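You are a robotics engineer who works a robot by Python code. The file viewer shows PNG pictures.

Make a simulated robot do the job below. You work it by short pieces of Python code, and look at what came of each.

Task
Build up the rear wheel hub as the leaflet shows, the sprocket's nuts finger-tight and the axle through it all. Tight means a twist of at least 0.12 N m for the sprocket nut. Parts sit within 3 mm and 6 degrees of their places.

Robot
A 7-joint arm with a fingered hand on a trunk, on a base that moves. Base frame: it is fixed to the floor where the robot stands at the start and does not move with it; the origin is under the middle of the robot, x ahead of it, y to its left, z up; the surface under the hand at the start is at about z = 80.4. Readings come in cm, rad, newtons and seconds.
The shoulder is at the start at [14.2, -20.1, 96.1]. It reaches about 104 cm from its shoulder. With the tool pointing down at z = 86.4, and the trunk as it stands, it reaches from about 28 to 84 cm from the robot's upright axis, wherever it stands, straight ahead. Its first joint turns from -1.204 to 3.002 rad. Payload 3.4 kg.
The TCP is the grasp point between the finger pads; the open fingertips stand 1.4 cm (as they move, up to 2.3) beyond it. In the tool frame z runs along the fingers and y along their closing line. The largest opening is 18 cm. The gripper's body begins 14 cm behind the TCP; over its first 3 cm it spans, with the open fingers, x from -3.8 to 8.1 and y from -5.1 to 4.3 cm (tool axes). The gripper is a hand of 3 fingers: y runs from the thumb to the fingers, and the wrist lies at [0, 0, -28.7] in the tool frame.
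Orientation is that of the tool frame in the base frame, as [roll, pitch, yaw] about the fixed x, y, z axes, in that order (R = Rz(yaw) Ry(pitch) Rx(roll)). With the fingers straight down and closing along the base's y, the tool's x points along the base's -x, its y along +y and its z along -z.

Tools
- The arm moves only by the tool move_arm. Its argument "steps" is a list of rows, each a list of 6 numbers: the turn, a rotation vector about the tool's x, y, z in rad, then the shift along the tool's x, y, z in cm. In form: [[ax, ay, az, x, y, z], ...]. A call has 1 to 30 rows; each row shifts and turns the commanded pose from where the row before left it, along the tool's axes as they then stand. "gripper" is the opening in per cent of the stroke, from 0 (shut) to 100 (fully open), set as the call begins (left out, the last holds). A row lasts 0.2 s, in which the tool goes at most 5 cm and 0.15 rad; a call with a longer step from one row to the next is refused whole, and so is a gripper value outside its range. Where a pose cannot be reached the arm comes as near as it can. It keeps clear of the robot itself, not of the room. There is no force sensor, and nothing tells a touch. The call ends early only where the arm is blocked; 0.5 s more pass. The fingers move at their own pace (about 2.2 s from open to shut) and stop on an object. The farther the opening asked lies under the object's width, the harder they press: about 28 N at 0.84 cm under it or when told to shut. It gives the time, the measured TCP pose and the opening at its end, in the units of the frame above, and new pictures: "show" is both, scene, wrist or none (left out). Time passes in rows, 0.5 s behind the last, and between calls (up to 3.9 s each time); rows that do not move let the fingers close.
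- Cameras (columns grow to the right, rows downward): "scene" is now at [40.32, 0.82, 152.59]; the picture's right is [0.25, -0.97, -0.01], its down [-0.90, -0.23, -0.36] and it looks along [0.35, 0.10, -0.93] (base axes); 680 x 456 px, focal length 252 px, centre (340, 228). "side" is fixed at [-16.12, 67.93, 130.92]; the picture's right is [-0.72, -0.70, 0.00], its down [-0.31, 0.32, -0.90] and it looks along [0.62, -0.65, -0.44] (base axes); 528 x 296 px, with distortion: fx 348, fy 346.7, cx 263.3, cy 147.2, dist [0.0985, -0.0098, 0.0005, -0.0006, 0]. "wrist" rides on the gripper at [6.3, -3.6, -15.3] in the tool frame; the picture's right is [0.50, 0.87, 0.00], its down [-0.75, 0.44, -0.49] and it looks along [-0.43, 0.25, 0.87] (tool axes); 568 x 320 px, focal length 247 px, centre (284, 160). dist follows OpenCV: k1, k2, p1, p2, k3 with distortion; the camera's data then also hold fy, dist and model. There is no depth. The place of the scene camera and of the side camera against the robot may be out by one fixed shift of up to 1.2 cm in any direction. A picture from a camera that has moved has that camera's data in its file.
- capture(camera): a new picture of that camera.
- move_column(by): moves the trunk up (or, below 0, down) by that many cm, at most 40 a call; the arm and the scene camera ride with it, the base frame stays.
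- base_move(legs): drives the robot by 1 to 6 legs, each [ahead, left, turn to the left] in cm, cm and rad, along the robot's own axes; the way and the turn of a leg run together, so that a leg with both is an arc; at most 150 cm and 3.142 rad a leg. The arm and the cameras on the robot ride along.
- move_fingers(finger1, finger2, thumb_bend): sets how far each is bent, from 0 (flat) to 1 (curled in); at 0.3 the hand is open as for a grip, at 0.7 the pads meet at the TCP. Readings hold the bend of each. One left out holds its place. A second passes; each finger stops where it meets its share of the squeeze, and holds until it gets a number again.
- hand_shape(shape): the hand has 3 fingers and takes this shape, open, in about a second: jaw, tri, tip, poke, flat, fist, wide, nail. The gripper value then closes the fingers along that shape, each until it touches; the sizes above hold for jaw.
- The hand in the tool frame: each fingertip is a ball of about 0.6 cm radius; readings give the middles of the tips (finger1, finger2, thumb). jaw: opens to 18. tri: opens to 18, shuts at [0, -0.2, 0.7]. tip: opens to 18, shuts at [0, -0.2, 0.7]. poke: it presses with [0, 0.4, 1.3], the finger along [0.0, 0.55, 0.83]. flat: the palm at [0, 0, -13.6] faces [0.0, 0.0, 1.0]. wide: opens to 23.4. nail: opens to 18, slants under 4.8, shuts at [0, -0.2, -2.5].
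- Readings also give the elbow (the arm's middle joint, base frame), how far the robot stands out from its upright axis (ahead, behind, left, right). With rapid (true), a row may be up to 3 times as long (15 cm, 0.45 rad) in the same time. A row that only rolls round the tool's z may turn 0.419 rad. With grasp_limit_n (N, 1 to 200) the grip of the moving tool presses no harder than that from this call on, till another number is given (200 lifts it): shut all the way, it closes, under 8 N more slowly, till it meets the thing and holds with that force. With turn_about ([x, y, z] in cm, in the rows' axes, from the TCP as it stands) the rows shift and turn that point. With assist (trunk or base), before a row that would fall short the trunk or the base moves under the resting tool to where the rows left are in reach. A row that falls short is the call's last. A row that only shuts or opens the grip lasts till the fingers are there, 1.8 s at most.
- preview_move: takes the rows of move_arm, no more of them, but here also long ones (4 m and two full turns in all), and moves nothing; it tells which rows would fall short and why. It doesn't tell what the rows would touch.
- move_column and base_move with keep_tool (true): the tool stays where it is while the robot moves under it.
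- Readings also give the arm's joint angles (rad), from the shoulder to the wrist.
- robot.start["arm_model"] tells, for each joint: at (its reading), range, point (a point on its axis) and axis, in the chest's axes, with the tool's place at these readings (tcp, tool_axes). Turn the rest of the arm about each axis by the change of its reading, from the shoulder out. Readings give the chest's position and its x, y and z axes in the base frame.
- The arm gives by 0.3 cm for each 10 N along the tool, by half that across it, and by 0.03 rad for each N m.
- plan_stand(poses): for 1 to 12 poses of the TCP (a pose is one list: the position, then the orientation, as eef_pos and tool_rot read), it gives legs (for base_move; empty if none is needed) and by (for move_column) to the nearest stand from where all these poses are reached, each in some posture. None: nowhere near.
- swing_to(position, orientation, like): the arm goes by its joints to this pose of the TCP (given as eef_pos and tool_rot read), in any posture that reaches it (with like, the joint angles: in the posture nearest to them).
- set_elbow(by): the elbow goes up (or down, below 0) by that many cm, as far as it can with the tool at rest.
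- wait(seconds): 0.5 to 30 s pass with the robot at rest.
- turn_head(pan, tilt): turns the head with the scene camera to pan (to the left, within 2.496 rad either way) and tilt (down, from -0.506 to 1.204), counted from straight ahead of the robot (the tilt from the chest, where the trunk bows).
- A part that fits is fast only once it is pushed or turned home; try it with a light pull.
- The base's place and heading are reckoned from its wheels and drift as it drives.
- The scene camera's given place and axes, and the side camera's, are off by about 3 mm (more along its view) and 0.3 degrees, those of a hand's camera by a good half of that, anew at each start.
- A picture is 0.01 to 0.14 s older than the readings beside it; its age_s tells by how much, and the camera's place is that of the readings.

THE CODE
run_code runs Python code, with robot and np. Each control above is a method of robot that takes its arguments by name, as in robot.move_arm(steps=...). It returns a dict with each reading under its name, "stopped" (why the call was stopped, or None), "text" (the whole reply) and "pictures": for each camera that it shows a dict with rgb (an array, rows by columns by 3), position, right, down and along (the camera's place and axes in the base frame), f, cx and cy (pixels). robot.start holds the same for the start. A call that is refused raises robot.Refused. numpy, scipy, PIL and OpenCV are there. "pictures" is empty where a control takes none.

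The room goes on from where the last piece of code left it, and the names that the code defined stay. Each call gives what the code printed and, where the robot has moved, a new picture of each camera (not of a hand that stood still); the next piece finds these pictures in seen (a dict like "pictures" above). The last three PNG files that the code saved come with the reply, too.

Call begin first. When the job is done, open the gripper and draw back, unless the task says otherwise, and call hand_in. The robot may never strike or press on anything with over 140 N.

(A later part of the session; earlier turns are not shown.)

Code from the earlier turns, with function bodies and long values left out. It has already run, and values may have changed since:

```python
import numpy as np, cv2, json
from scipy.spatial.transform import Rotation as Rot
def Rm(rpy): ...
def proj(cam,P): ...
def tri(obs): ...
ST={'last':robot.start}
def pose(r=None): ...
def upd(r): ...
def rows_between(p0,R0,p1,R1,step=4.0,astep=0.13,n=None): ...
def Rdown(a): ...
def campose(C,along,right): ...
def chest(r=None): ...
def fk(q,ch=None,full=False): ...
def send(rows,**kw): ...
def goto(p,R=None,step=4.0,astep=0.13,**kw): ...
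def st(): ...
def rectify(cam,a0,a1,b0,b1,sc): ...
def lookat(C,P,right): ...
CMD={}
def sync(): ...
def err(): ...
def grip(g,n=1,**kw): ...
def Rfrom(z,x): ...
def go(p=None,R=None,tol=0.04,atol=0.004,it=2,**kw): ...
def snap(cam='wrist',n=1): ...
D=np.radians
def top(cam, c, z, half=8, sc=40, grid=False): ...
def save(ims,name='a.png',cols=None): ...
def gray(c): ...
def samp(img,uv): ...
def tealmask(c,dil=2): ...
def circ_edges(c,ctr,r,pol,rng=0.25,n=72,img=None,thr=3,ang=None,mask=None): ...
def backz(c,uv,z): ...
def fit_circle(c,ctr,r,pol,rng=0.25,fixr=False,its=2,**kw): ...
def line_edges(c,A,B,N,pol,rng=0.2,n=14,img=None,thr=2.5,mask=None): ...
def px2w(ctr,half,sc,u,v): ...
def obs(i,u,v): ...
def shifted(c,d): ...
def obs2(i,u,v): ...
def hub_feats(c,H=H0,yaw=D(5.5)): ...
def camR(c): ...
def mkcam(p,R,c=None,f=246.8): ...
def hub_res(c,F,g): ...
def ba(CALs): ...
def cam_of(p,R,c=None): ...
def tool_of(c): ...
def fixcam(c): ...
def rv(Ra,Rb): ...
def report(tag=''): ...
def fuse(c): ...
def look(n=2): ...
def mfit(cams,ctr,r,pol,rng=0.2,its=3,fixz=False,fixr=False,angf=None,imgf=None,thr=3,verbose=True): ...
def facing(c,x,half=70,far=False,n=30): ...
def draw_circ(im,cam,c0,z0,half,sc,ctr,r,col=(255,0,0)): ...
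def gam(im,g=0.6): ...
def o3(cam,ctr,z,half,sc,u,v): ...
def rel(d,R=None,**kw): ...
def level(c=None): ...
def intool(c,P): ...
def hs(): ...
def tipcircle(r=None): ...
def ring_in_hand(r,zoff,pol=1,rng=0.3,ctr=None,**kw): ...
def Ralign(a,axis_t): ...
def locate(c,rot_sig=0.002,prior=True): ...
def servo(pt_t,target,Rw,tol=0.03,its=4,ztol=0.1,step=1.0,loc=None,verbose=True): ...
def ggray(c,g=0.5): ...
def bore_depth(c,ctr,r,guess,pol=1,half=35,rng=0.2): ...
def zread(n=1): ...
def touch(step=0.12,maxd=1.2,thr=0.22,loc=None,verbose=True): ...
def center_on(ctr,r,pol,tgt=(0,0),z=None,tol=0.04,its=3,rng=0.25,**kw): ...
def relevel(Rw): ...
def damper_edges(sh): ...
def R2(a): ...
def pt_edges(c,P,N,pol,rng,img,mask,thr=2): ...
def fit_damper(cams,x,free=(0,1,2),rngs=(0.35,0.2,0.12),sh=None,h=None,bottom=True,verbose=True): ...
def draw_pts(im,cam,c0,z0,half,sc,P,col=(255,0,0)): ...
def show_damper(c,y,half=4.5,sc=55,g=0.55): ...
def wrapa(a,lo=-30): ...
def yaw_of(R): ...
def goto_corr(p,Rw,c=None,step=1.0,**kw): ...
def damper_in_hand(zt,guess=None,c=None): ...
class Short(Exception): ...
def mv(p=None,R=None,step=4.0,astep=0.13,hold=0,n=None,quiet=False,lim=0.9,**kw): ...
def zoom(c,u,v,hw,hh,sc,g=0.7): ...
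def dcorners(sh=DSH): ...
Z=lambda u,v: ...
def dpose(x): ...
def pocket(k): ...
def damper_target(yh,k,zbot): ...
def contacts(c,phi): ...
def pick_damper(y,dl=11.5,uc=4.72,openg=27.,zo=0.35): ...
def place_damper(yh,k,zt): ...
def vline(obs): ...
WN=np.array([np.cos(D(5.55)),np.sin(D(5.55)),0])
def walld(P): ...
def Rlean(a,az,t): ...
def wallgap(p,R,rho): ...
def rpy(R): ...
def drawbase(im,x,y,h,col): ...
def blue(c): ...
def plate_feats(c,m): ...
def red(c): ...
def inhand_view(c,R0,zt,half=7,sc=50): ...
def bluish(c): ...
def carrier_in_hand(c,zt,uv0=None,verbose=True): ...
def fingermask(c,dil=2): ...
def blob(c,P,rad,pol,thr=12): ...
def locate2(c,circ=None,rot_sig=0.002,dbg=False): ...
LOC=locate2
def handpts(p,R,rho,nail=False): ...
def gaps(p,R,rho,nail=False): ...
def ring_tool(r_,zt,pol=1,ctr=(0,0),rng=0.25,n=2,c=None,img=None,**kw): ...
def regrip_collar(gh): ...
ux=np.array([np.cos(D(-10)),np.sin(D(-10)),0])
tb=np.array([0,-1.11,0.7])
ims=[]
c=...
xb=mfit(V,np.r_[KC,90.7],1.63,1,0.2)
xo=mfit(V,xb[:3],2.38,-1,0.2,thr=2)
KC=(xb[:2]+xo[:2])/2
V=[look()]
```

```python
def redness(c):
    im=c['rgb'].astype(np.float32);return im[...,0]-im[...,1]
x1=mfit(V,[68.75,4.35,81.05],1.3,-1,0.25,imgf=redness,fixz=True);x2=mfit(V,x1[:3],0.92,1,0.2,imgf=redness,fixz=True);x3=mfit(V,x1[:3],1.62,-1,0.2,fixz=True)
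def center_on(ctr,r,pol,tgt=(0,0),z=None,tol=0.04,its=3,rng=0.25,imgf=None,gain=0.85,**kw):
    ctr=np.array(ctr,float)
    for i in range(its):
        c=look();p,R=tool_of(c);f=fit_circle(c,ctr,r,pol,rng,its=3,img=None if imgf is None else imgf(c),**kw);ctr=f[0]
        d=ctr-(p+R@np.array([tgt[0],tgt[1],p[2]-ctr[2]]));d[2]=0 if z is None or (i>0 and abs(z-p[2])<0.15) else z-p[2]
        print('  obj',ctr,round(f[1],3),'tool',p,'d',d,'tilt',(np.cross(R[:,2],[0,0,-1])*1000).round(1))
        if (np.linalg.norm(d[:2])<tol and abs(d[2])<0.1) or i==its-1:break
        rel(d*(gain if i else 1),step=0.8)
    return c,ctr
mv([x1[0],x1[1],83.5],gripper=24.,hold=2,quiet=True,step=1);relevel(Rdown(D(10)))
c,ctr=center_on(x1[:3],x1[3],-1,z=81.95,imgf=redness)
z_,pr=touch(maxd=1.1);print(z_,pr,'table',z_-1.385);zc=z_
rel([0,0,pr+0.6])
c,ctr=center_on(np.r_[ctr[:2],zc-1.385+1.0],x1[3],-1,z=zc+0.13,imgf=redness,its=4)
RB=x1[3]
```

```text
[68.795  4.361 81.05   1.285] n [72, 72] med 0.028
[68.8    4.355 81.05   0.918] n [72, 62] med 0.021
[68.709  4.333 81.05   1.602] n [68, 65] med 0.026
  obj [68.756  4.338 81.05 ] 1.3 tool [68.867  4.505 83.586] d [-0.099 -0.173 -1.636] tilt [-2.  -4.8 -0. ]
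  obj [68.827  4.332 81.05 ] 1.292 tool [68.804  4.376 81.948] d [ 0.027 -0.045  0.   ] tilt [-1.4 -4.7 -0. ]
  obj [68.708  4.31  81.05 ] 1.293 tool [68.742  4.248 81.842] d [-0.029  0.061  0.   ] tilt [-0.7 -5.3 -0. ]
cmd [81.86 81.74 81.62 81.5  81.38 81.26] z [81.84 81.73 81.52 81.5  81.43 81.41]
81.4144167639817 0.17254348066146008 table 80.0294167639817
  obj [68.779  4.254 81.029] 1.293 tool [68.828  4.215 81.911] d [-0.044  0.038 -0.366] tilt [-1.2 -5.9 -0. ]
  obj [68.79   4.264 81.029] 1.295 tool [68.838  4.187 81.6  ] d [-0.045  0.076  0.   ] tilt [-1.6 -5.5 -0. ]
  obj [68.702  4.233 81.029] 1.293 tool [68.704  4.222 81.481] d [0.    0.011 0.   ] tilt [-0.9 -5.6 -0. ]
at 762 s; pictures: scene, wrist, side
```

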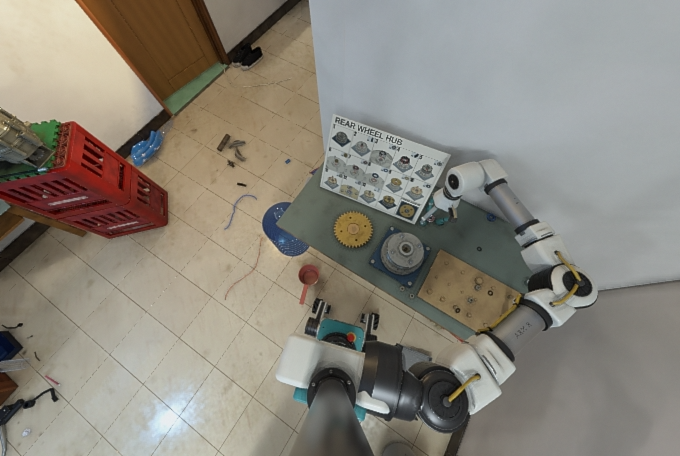

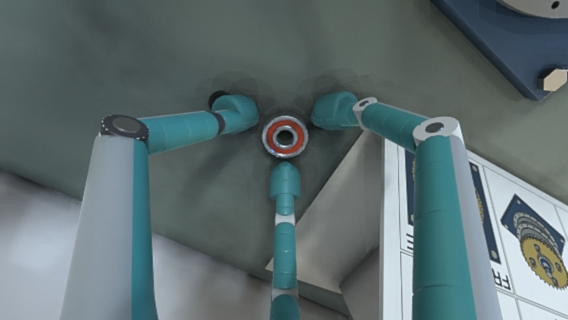

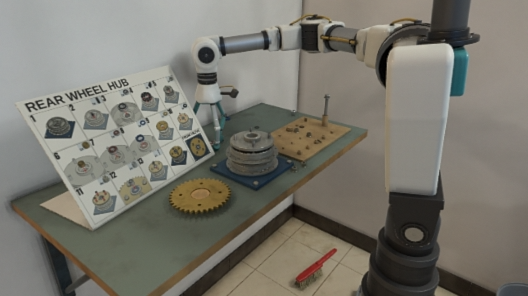

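```python
rel([0,0,0.07]);zt=0.5
a=ring_tool(RB,zt,-1,img=redness);print(a[:3],tool_of(look())[0])
grip(19.5,n=2,grasp_limit_n=10);grip(15.8,n=5);hs();print(tipcircle());print(ring_tool(RB,zt,-1,img=redness)[:3])
rel([0,0,1.6],step=0.5);a=ring_tool(RB,zt,-1,img=redness);print(a[:3]);hs()
if np.linalg.norm(a[0][:2])<0.3 and abs(a[1]-RB)<0.04:
    rel([0,-5,1.5],step=1.5);mv([62,-2,94.5],step=2,quiet=True);mv(np.r_[KC,93.5],Rdown(D(157)),step=2,hold=2,quiet=True)
    a=ring_tool(RB,zt,-1,img=redness);print(a[:3]);HELD=[(a[0],1.75),(a[0]+[0,0,1.0],1.75)]
    c=servo(a[0]+[0,0,1.0],np.r_[KC,90.95],Rdown(D(157)),tol=0.03,its=4)
    a=ring_tool(RB,zt,-1,img=redness,c=c);print(a[:3],ring_tool(0.92,zt,1,img=redness,c=c)[:3],tipcircle());p,R=tool_of(c)
    im=gam(top(c,KC,90.7,2.7,130),0.7);draw_circ(im,c,KC,90.7,2.7,130,np.r_[KC,90.7],1.63);draw_circ(im,c,KC,90.7,2.7,130,p+R@(a[0]+[0,0,1.0]),1.6,(0,255,0));save(im)
```

```text
(array([ 0.001, -0.07 ,  0.5  ]), np.float64(1.291), np.float64(0.008)) [68.682  4.468 81.595]
w 3.15 bend [0.65, 0.64, 0.63] tips [[1.75, 0.95, 0.61], [-1.73, 0.99, 0.64], [-0.01, -1.95, 0.56]]
(array([-0.001,  0.028,  0.603]), 1.9785200681602884)
(array([ 0.019, -0.082,  0.5  ]), np.float64(1.29), np.float64(0.01))
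(array([ 0.02 , -0.077,  0.5  ]), np.float64(1.292), np.float64(0.008))
w 3.19 bend [0.65, 0.64, 0.63] tips [[1.59, 0.91, 0.57], [-1.73, 0.99, 0.64], [-0.01, -1.95, 0.56]]
(array([-0.012, -0.088,  0.5  ]), np.float64(1.299), np.float64(0.007))
  at [48.401  6.    92.106] d [-0.081 -0.266 -1.156] rot [ 2.  -2.6 -4.8] shift [-0.094  0.078  0.145]
  at [48.204  5.712 90.975] d [ 0.116  0.022 -0.025] rot [-4.4  2.5  4.7] shift [-0.074  0.087  0.199]
  at [48.349  5.781 90.934] d [-0.029 -0.047  0.016] rot [ 1.6 -5.4 -3.9] shift [-0.026  0.036  0.212]
  at [48.274  5.657 90.993] d [ 0.046  0.077 -0.043] rot [1.3 6.1 4.4] shift [-0.067  0.051  0.156]
(array([-0.013, -0.086,  0.5  ]), np.float64(1.3), np.float64(0.008)) (array([-0.015, -0.087,  0.5  ]), np.float64(0.905), np.float64(0.01)) (array([-0.073, -0.014,  0.59 ]), 1.9371278838217727)
at 777 s; pictures: scene, wrist, side, a.png
```

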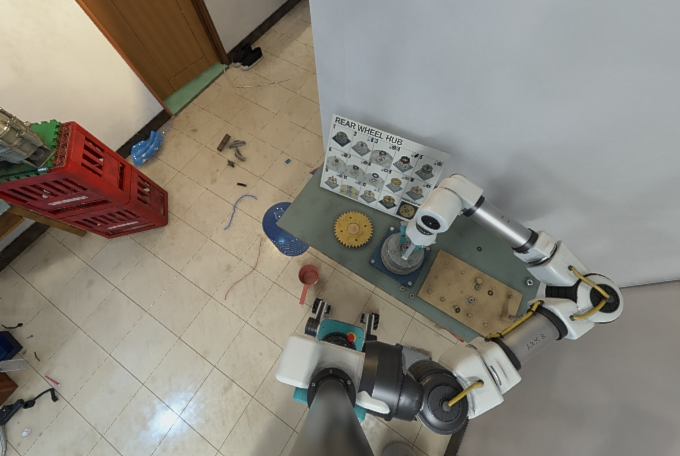

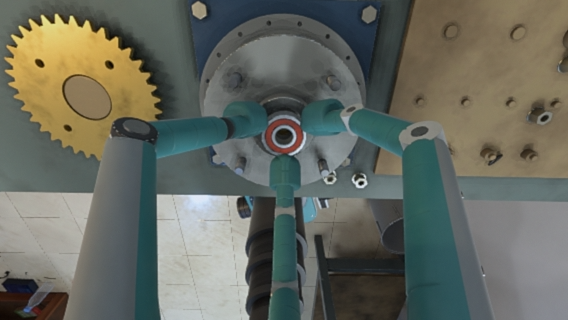

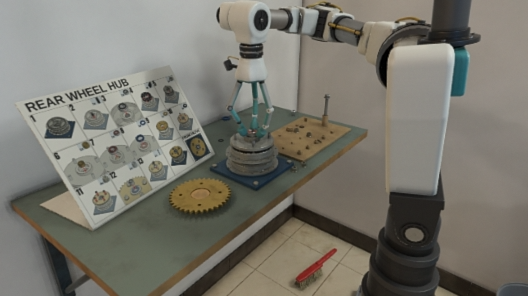

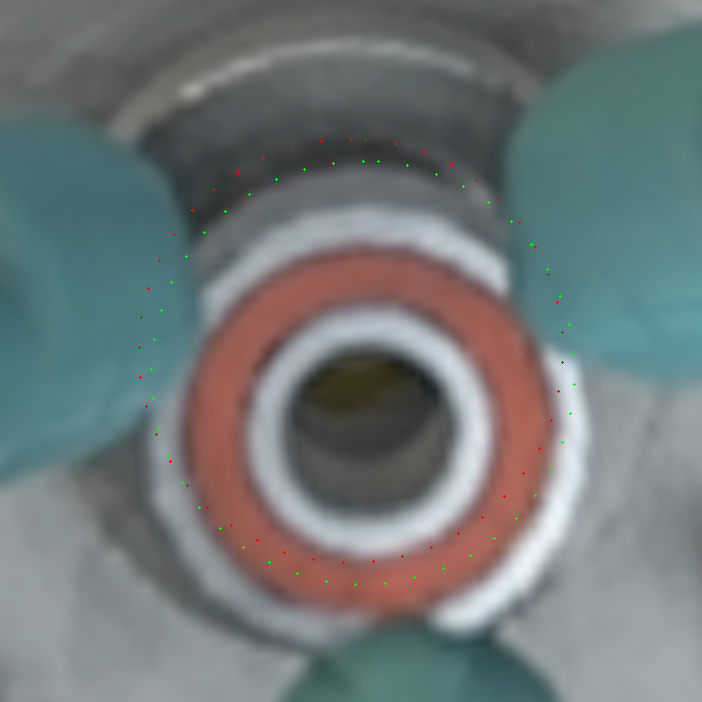

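```python
def servo(pt_t,target,Rw,tol=0.03,its=4,ztol=0.1,step=1.0,loc=None,verbose=True,rtol=0.011):
    for i in range(its):
        c=(loc or LOC)(snap(n=2));p,R=tool_of(c);P=p+R@pt_t;d=np.array(target)-P;er=Rot.from_matrix(Rw@R.T).as_rotvec()
        if verbose: print('  at',P,'d',d,'rot',(er*1000).round(1))
        if (np.linalg.norm(d[:2])<tol and abs(d[2])<ztol and np.linalg.norm(er)<rtol) or i==its-1: break
        er=er*0.8 if np.linalg.norm(er)>rtol or (i==0 and np.linalg.norm(d)>0.5) else er*0
        Rn=Rot.from_rotvec(er).as_matrix();g_=1.0 if np.linalg.norm(d)>0.4 else 0.8
        mv(CMD['p']+d*g_+R@pt_t-Rn@R@pt_t,Rn@CMD['R'],hold=2,quiet=True,step=step)
    return c
def descend(ptf,xy,zend,dz=0.1,thr=0.17,maxn=14,loc=None,corr_above=-1e9):
    """step down with lateral corrections; ptf(c) gives the guided point in the tool frame"""
    lag=[];Z=[]
    for i in range(maxn):
        c=(loc or LOC)(snap(n=1));p,R=tool_of(c);P=p+R@ptf(c);d=np.r_[xy-P[:2],0];lag.append(p[2]-CMD['p'][2]);Z.append(p[2])
        print('  P',P,'d',d[:2],'tcp',p[2].round(2),'lag',round(lag[-1]-min(lag),2))
        if P[2]<zend or (len(lag)>2 and lag[-1]-min(lag)>thr and Z[-3]-Z[-1]<dz*0.9):break
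        rel(np.clip(d*0.7,-0.08,0.08)*(P[2]>corr_above)+[0,0,-dz],hold=1)
    return c,lag[-1]-min(lag)
ptf=lambda c:ring_tool(RB,zt,-1,img=redness,c=c,rng=0.2)[0]+[0,0,1.0]
c=servo(a[0]+[0,0,1.0],np.r_[KC,90.95],Rdown(D(157)),tol=0.025,its=5)
c,pr=descend(ptf,KC,90.3,corr_above=90.68)
a=ring_tool(RB,zt,-1,img=redness,c=c);print(a[:3]);hs();p,R=tool_of(c)
im=gam(top(c,KC,90.7,2.7,130),0.7);draw_circ(im,c,KC,90.7,2.7,130,np.r_[KC,90.7],1.63);save(im)
```

```text
at [48.274  5.656 91.002] d [ 0.046  0.078 -0.052] rot [1.5 5.8 4.4]
  at [48.265  5.785 90.988] d [ 0.055 -0.051 -0.038] rot [1.6 4.6 5.1]
  at [48.33   5.76  90.931] d [-0.01  -0.026  0.019] rot [1.3 5.1 4.4]
  at [48.332  5.752 90.929] d [-0.012 -0.018  0.021] rot [1.2 5.1 4.7]
  P [48.347  5.771 90.927] d [-0.027 -0.037] tcp 92.43 lag 0.0
  P [48.329  5.72  90.8  ] d [-0.009  0.014] tcp 92.3 lag 0.0
  P [48.335  5.787 90.693] d [-0.015 -0.053] tcp 92.19 lag 0.0
  P [48.32   5.698 90.716] d [0.    0.036] tcp 92.22 lag 0.12
  P [48.38   5.722 90.596] d [-0.06   0.012] tcp 92.1 lag 0.1
  P [48.332  5.752 90.581] d [-0.012 -0.017] tcp 92.08 lag 0.19
  P [48.321  5.74  90.56 ] d [-0.001 -0.006] tcp 92.06 lag 0.27
(array([-0.016, -0.119,  0.5  ]), np.float64(1.305), np.float64(0.006))
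w 3.22 bend [0.65, 0.64, 0.63] tips [[1.64, 0.89, 0.57], [-1.77, 1.14, 0.62], [0.0, -2.11, 0.59]]
at 785 s; pictures: scene, wrist, side, a.png
```

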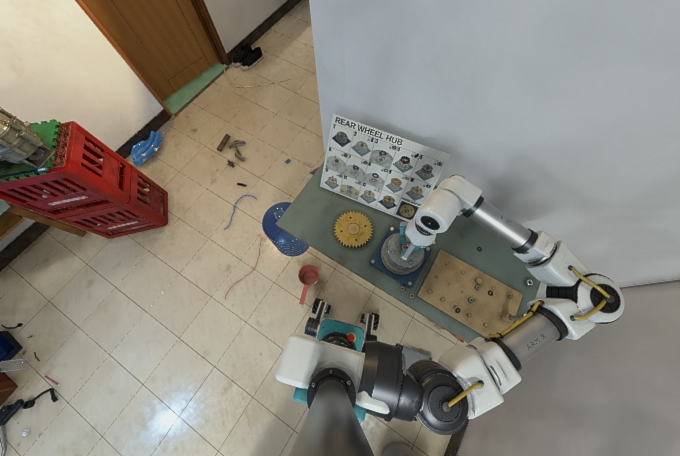

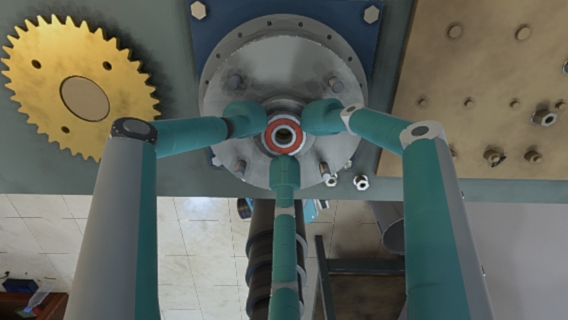

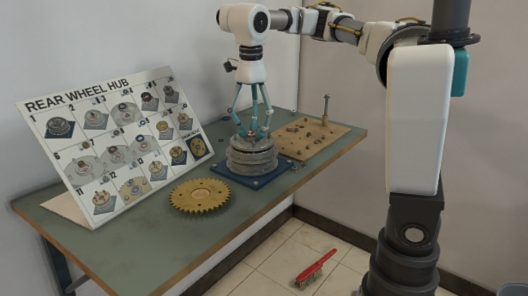

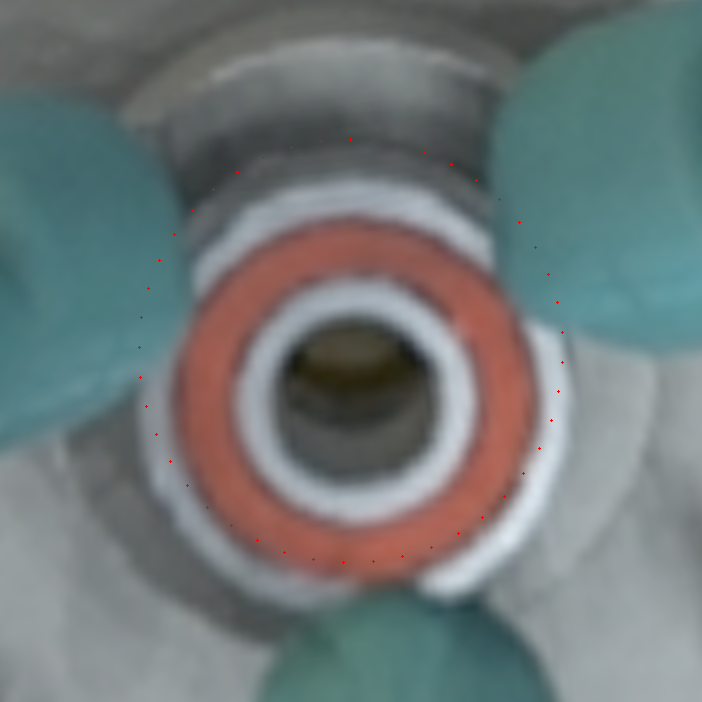

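```python
rel([0,0,0.17]);grip(19,n=3);grip(26,n=2);rel([0,0,1.4],gripper=45.);HELD=[]
V=[LOC(snap(n=2))]
mv(np.r_[KC,93.6],Rdown(D(250)),hold=2,quiet=True);V.append(LOC(snap(n=2)))
x=mfit(V,np.r_[KC,90.5],RB,-1,0.3,imgf=redness)
save([gam(top(c_,KC,90.7,2.7,100,False),0.7) for c_ in V])
```

```text
[48.34   5.75  90.497  1.294] n [72, 72] med 0.008
at 792 s; pictures: scene, wrist, side, a.png
```

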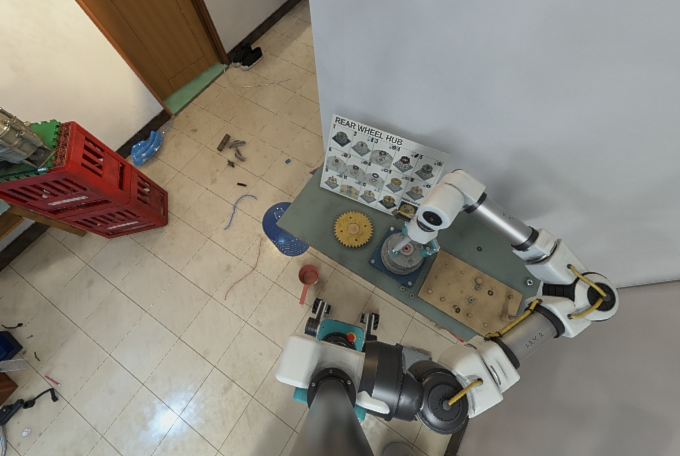

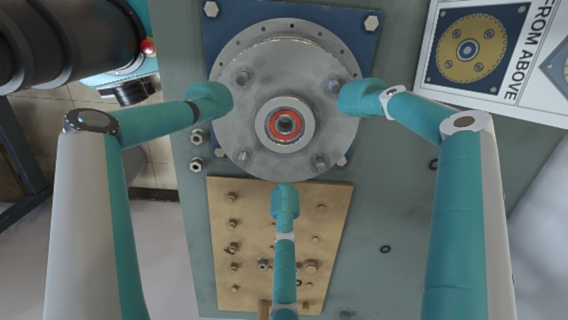

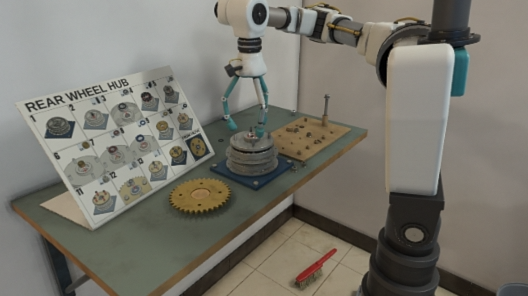

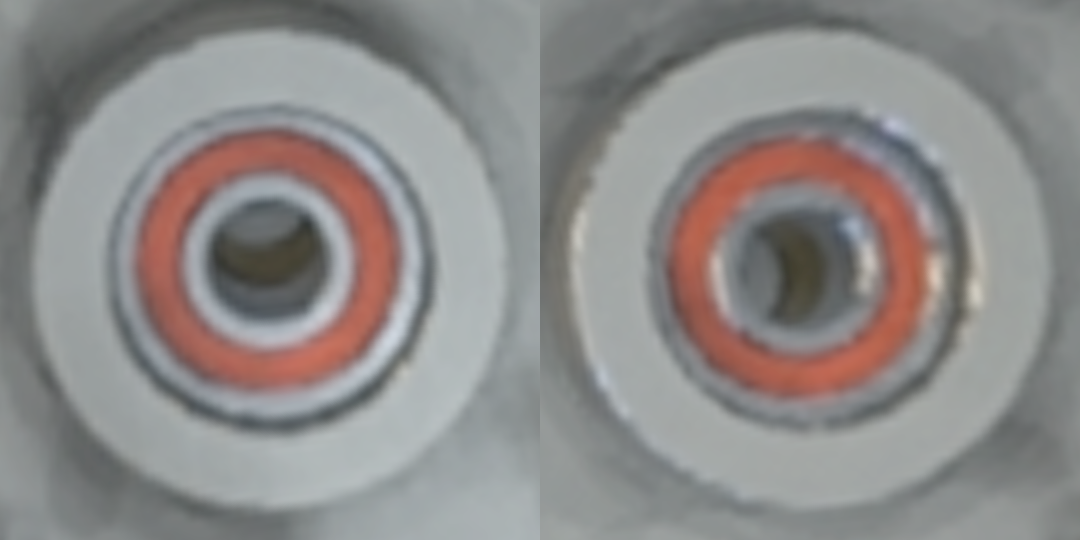

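```python
xb=mfit(V,np.r_[KC,90.7],2.38,-1,0.2,thr=2,fixz=True)
grip(4.5,n=5);c=servo(np.zeros(3),np.r_[KC,92.25],Rdown(D(250)),tol=0.05,its=3,ztol=0.15)
z_,pr=touch(step=0.12,maxd=0.9,thr=0.2,loc=LOC);print(z_,pr,'top',z_-1.385)
rel([0,0,-0.3],step=0.15,hold=3);c=LOC(snap());print(tool_of(c)[0],CMD['p'])
rel([0,0,7]);mv([56,-8,100],Rdown(D(160)),quiet=True)
r=upd(robot.hand_shape(shape='poke'));upd(robot.wait(seconds=1.5));hs();print(ST['last']['stands out'])
```

```text
[48.324  5.735 90.7    2.38 ] n [72, 72] med 0.011
  at [48.344  5.947 93.79 ] d [-0.024 -0.213 -1.54 ] rot [-1.8 -8.4  0.6]
  at [48.343  5.696 92.264] d [-0.023  0.038 -0.014] rot [-1.5  3.9 -0.3]
cmd [92.06 91.94 91.82 91.7  91.58 91.46] z [92.25 92.16 92.03 91.94 91.93 91.9 ]
91.90241896073944 0.22809886851776184 top 90.51741896073943
[48.344  5.71  91.911] [48.296  5.521 91.16 ]
w 0.02 bend [0.74, 0.74, 0.7] tips [[1.34, 0.84, -4.7], [-1.41, 0.84, -4.59], [0.01, 0.01, 0.71]]
[54.8, 28.3, 27.0, 63.0]
at 807 s; pictures: scene, wrist, side
```

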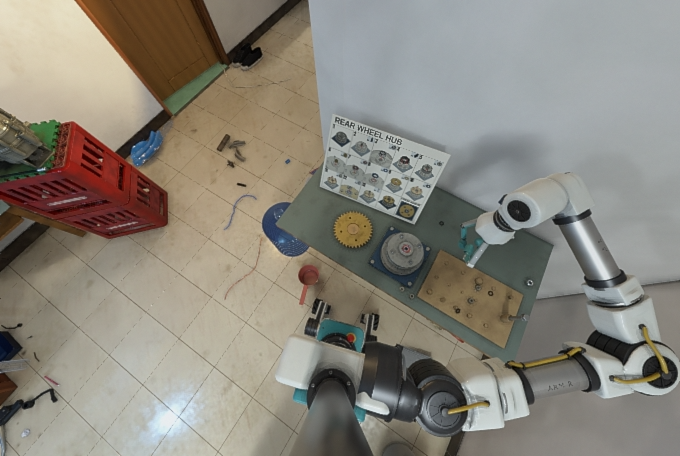

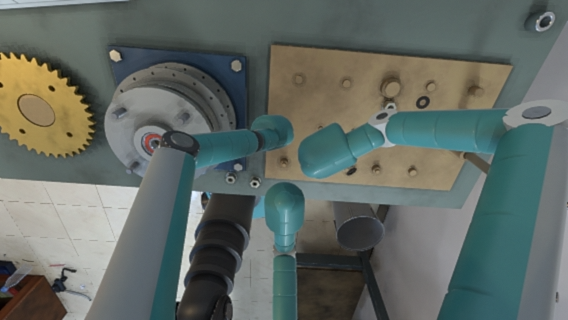

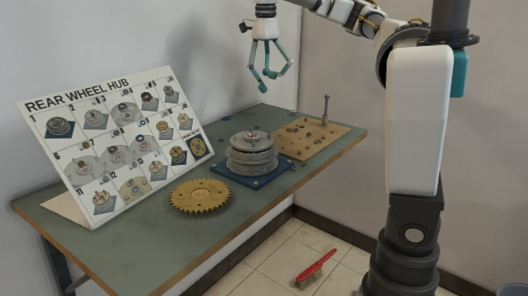

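```python
def bl(c):
    im=c['rgb'].astype(np.float32);return im[...,2]-0.5*(im[...,1]+im[...,0])
Rp=Rlean(D(95.5),D(185.5),D(35));tb=np.array([0,0,0.7])
SE=np.array([84.0,-14.6,80.6])
p0,R0=CMD['p'],CMD['R'];p1=np.array([78,-15,88.]);p2=SE+[0,0,0.2]-Rp@tb
print(robot.preview_move(steps=rows_between(p0,R0,p1,Rp,n=8)+rows_between(p1,Rp,p2,Rp,n=3))['text'][:150])
mv(p1,Rp,hold=2,quiet=True);V=[look(3)]
mv([81,-14.7,84.5],hold=2,quiet=True,step=1.5);V.append(look(3));st()
x1=mfit(V,SE,1.6,-1,0.4,imgf=bl,fixz=True,thr=1.5);x2=mfit(V,x1[:3],1.0,1,0.25,imgf=bl,fixz=True,thr=1.5)
save([gam(top(c_,SE,80.6,3,80,True),0.7) for c_ in V])
```

```text
every row is in reach
fingertips at the last pose, as now bent (base frame): [[80.4, -16.3, 84.8], [80.2, -13.5, 84.7], [84.0, -14.5, 80.8]]
t 811.3 pos [80.94, -14.51, 84.4] rot [-2.532, 0.0, -1.472] w 0.02 poke q [1.63, 1.328, -1.587, 1.726, -2.04, 1.052, 0.831] trunk [-25.5, 28.7]
[ 83.984 -14.905  80.6     1.655] n [72, 50] med 0.032
[ 83.992 -14.941  80.6     0.905] n [71, 54] med 0.029
at 811 s; pictures: scene, wrist, side, a.png
```

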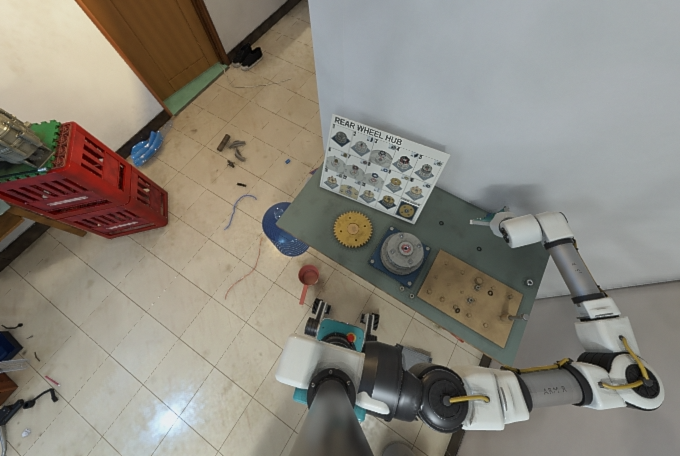

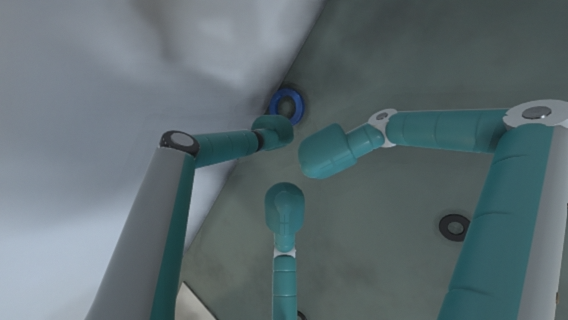

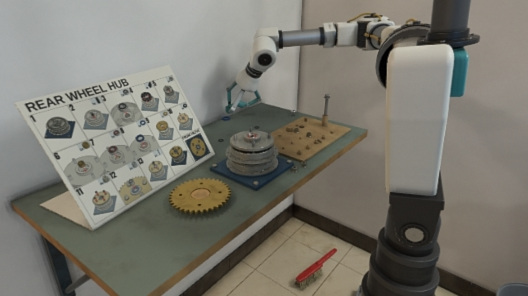

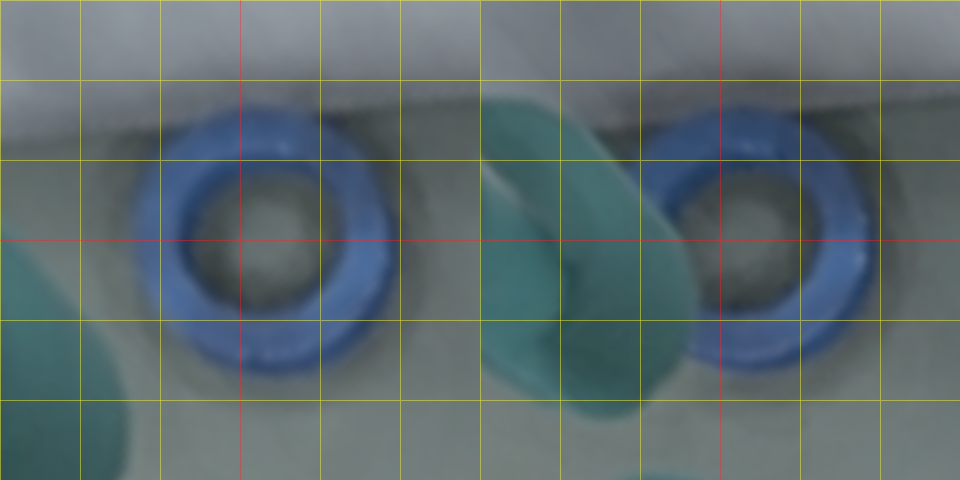

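```python
print(ST['last']['elbow'])
SE=np.array([84.05,-14.87,80.6])
c=look();goto_corr(SE+[-0.1,0,1.3]-Rp@tb,Rp,c,step=0.8);c=look();p,R=tool_of(c);print(p+R@tb)
goto_corr(SE+[-0.1,0,0.2]-Rp@tb,Rp,c,step=0.3);c=look();p,R=tool_of(c);print(p+R@tb,err());ims=[gam(top(c,SE,80.6,3,80,True),0.7)]
for d in (1.5,3.5,4):
    rel(-WN*d,step=0.4);c=look();p,R=tool_of(c);B=p+R@tb;print(B);ims.append(gam(top(c,B,80.6,3,80,True),0.7))
    if abs(B[2]-80.8)>0.12: rel([0,0,80.8-B[2]])
save(ims,cols=4)
```

```text
[41.5, -42.91, 113.81]
[ 83.979 -14.915  81.948]
[ 84.04  -14.82   80.857] (array([0.165, 0.153, 0.117]), array([-0.001, -0.   , -0.002]))
[ 82.55  -15.036  80.855]
[ 79.13  -15.485  80.805]
[ 74.833 -15.806  80.866]
at 820 s; pictures: scene, wrist, side, a.png
```

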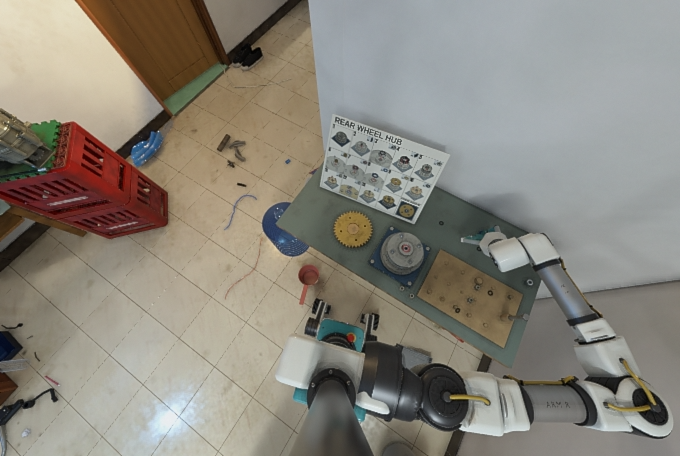

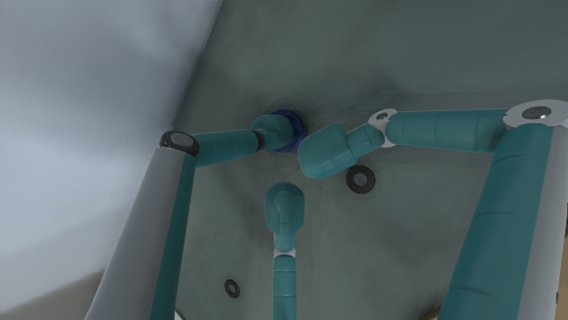

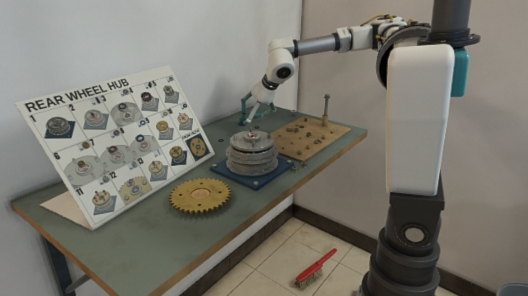

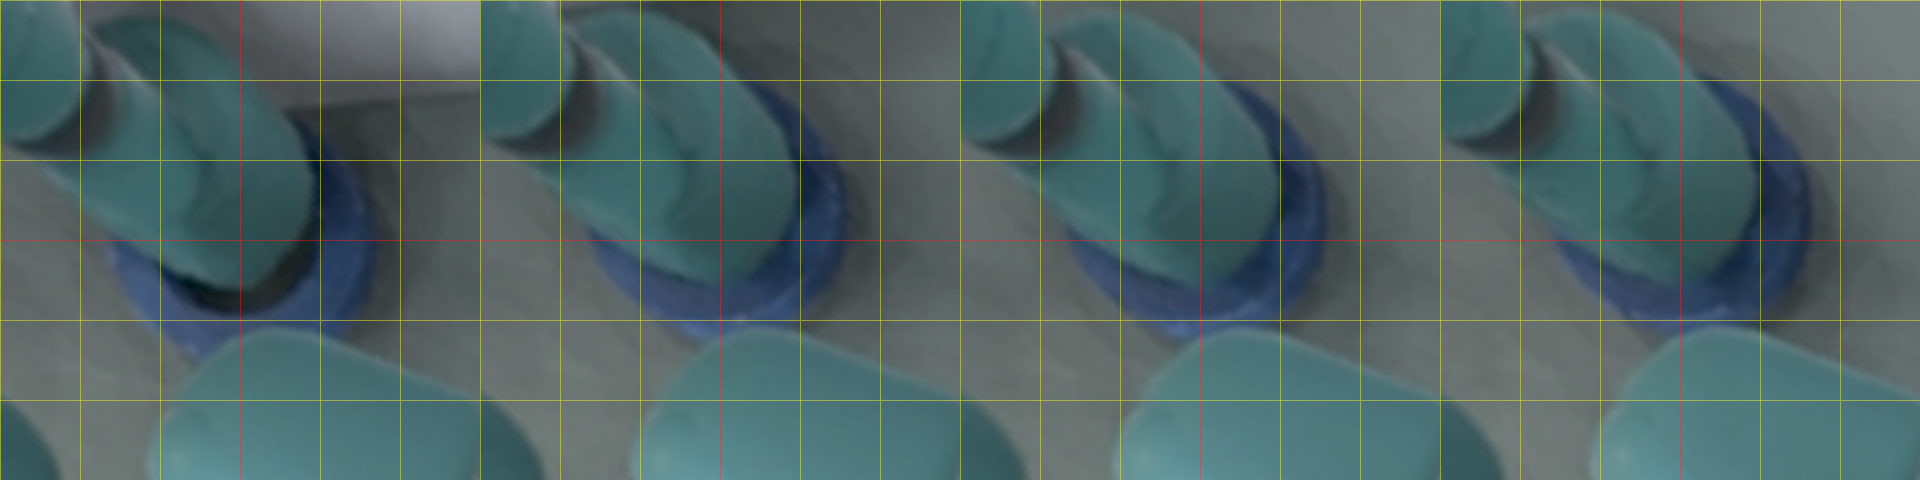

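```python
rel(WN*0.3,step=0.3);rel([0,0,3],step=1);mv([67,-13,90],Rdown(D(95)),quiet=True)
upd(robot.hand_shape(shape='tri'));grip(35,n=6)
V=[]
for a in (95,5,245):
    if a==245: mv([72,-15,86],Rdown(D(125)),quiet=True);mv([72,-15,86],Rdown(D(245)),quiet=True)
    mv([75.2,-15.8,84.5],Rdown(D(a)),hold=2,quiet=True);V.append(look(3))
save([gam(top(c_,(75.2,-15.8),80.6,2.5,100,True),0.7) for c_ in V])
```

```text
at 842 s; pictures: scene, wrist, side, a.png
```

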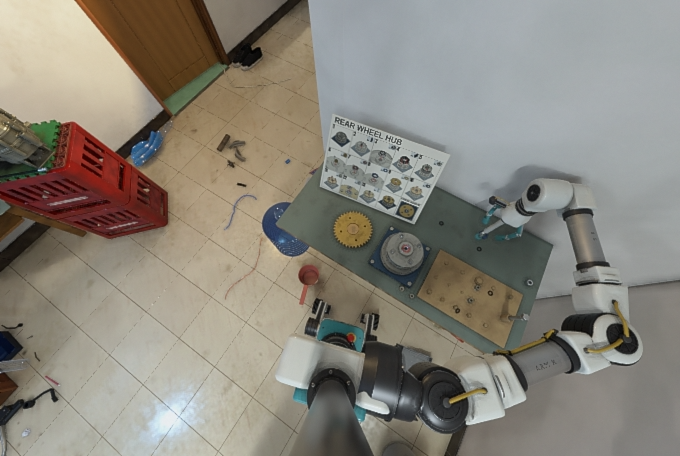

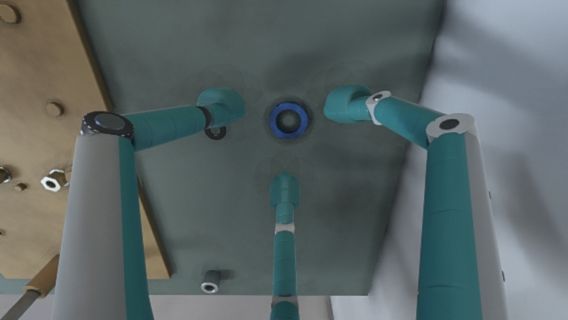

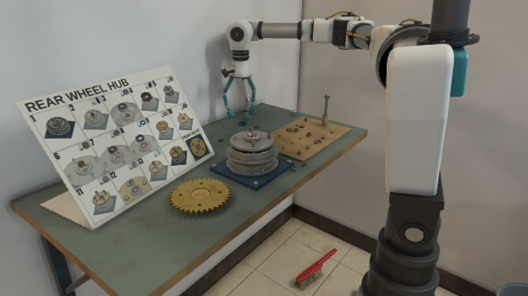

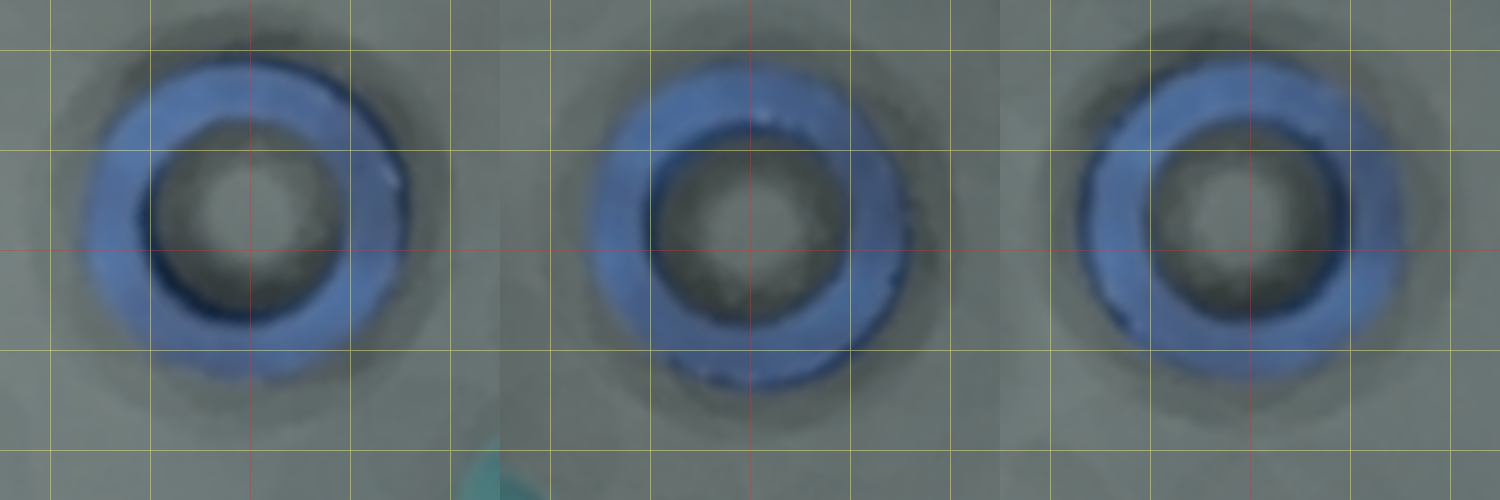

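```python
def blch(c): return c['rgb'][...,2].astype(np.float32)
x1=mfit(V,[75.48,-15.75,80.6],1.57,-1,0.2,imgf=blch);x2=mfit(V,x1[:3],1.03,1,0.2,imgf=blch)
SI=x2[3];SO=x1[3]
mv([x2[0],x2[1],83],gripper=24.,hold=2,quiet=True,step=1);relevel(Rdown(D(245)))
c,ctr=center_on(np.r_[x2[:2],80.6],SI,1,z=81.85,imgf=blch)
z_,pr=touch(maxd=1.1);print(z_,pr,'table',z_-1.385);zc=z_
rel([0,0,pr-0.02]);zt=0.8
print(ring_tool(SI,zt,1,img=blch)[:3])
grip(19.5,n=2,grasp_limit_n=7);grip(15,n=6);hs();print(tipcircle());print(ring_tool(SI,zt,1,img=blch)[:3])
rel([0,0,1.6],step=0.5);a=ring_tool(SI,zt,1,img=blch);print(a[:3]);hs()
save(gam(top(a[3],(0,0),-zt,2.5,110,True),0.7))
```

```text
[ 75.481 -15.751  80.577   1.557] n [72, 72, 68] med 0.023
[ 75.48  -15.762  80.61    1.043] n [72, 72, 72] med 0.015
  obj [ 75.491 -15.721  80.6  ] 1.041 tool [ 75.578 -15.648  83.07 ] d [-0.1  -0.07 -1.22] tilt [0.8 5.1 0. ]
  obj [ 75.513 -15.655  80.6  ] 1.047 tool [ 75.479 -15.649  81.723] d [ 0.029 -0.003  0.   ] tilt [1.6 4.9 0. ]
cmd [81.78 81.66 81.54 81.42 81.3 ] z [81.72 81.63 81.4  81.41 81.4 ]
81.39826804629665 0.14077264673021972 table 80.01326804629664
(array([0.116, 0.057, 0.8  ]), np.float64(1.038), np.float64(0.007))
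w 2.7 bend [0.66, 0.66, 0.64] tips [[1.41, 0.8, 0.6], [-1.43, 0.79, 0.57], [0.04, -1.63, 0.62]]
(array([-0.007, -0.002,  0.597]), 1.6284841073807046)
(array([ 0.07 , -0.247,  0.8  ]), np.float64(1.017), np.float64(0.012))
(array([-0.091,  0.073,  0.8  ]), np.float64(1.072), np.float64(0.076))
w 2.96 bend [0.64, 0.64, 0.63] tips [[1.78, 1.01, 0.73], [-1.67, 0.99, 0.74], [0.0, -1.97, 0.68]]
at 852 s; pictures: scene, wrist, side, a.png
```

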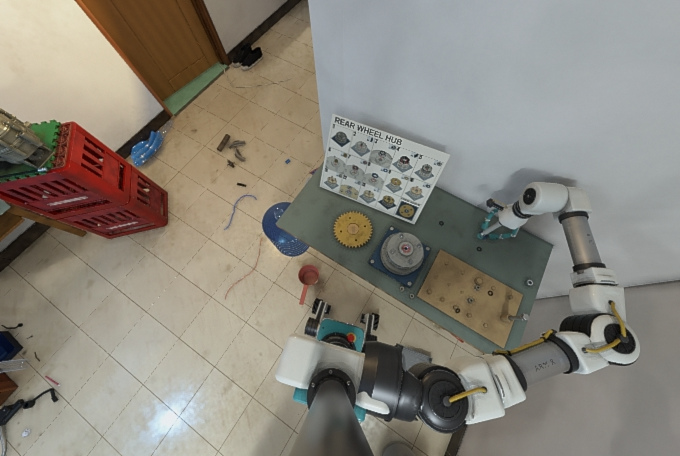

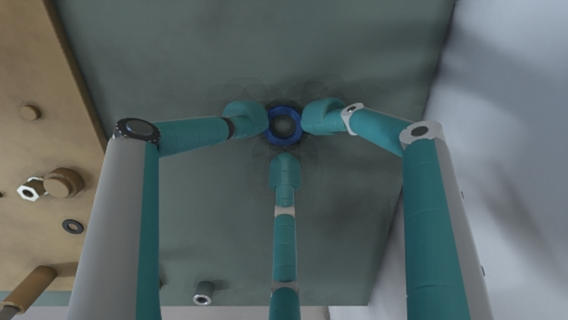

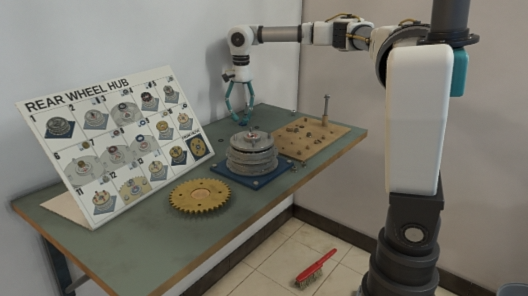

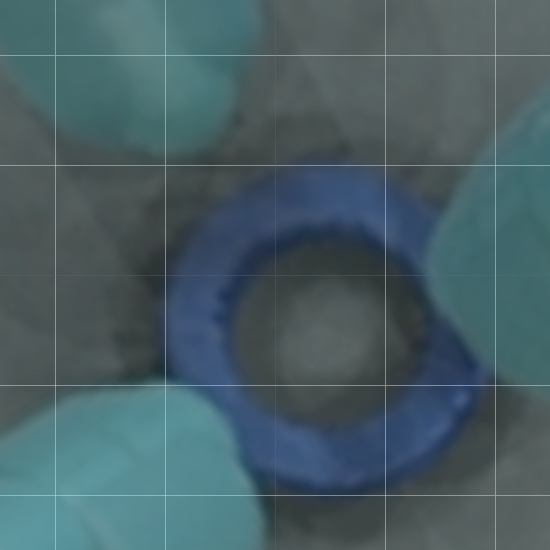

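```python
mv([71,-13,88],quiet=True)
upd(robot.hand_shape(shape='nail'));grip(23,n=8);hs()
mv([75.5,-15.7,82],hold=2,quiet=True);relevel(Rdown(D(245)))
c,ctr=center_on(np.r_[75.6,-15.6,80.6],SI,1,z=79.6,imgf=blch,rng=0.4)
hs()
```

```text
w 4.15 bend [0.66, 0.66, 0.48] tips [[2.31, 1.42, -2.41], [-2.35, 1.37, -2.45], [-0.02, -2.71, -2.49]]
  obj [ 75.191 -15.781  80.6  ] 1.044 tool [ 75.364 -15.718  81.787] d [-0.176 -0.063 -2.187] tilt [0.1 2.1 0. ]
  obj [ 75.158 -15.702  80.6  ] 1.04 tool [ 75.31  -15.69   79.714] d [-0.151 -0.012  0.   ] tilt [-0.3  1.4  0. ]
  obj [ 75.166 -15.698  80.6  ] 1.037 tool [ 75.223 -15.65   79.697] d [-0.056 -0.048  0.   ] tilt [-0.7  2.1  0. ]
w 4.15 bend [0.66, 0.66, 0.48] tips [[2.31, 1.42, -2.41], [-2.35, 1.37, -2.45], [-0.02, -2.71, -2.49]]
at 861 s; pictures: scene, wrist, side
```

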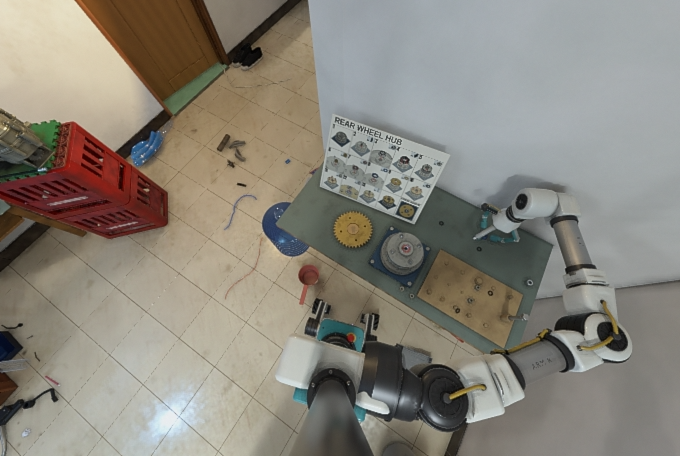

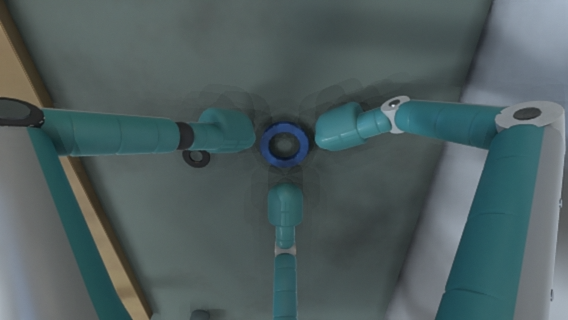

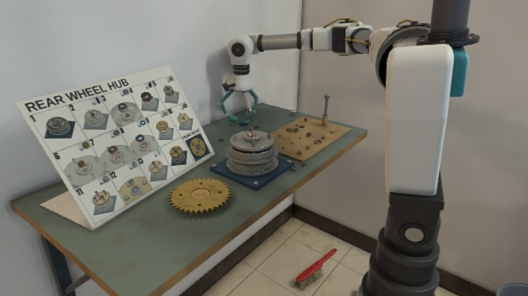

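```python
c,ctr=center_on(ctr,SI,1,z=78.85,imgf=blch,rng=0.25)
z_,pr=touch(maxd=1.3);print(z_,pr,'reach',z_-80.01);hs();zc=z_
rel([0,0,pr-0.05]);zt=zc-80.6
print(ring_tool(SI,zt,1,img=blch)[:3])
grip(0,n=1,grasp_limit_n=5);upd(robot.wait(seconds=1));hs();print(tipcircle());a=ring_tool(SI,zt,1,img=blch);print(a[:3],zread());c1=a[3]
rel([0,0,1.6],step=0.8);a=ring_tool(SI,zt,1,img=blch);print(a[:3]);hs()
save([gam(top(c_,(0,0),-zt,2.5,110,True),0.7) for c_ in (c1,a[3])])
```

```text
obj [ 75.165 -15.698  80.6  ] 1.037 tool [ 75.223 -15.65   79.697] d [-0.056 -0.048 -0.847] tilt [-0.7  2.1  0. ]
  obj [ 75.233 -15.689  80.6  ] 1.038 tool [ 75.202 -15.673  78.805] d [ 0.033 -0.016  0.   ] tilt [-0.1  1.7  0. ]
cmd [78.97 78.85 78.73 78.61 78.49 78.37 78.25 78.13 78.01] z [78.81 78.75 78.69 78.55 78.47 78.4  78.26 78.23 78.23]
78.22891054382947 0.26928950533396545 reach -1.781089456170534
w 4.16 bend [0.66, 0.66, 0.48] tips [[2.31, 1.42, -2.41], [-2.35, 1.37, -2.45], [-0.07, -2.62, -2.53]]
(array([-0.039,  0.001, -2.371]), np.float64(1.035), np.float64(0.008))
w 2.8 bend [0.7, 0.7, 0.48] tips [[1.78, 1.02, -2.61], [-1.7, 1.04, -2.48], [-0.06, -1.86, -2.63]]
(array([ 0.035,  0.107, -2.573]), 1.9695547728045253)
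(array([ 0.05 ,  0.013, -2.371]), np.float64(1.035), np.float64(0.009)) 78.13984433337404
(array([ 0.136, -0.249, -2.371]), np.float64(1.008), np.float64(0.008))
w 2.61 bend [0.7, 0.7, 0.48] tips [[1.72, 0.93, -2.58], [-1.72, 0.94, -2.66], [0.01, -1.74, -2.58]]
at 870 s; pictures: scene, wrist, side, a.png
```

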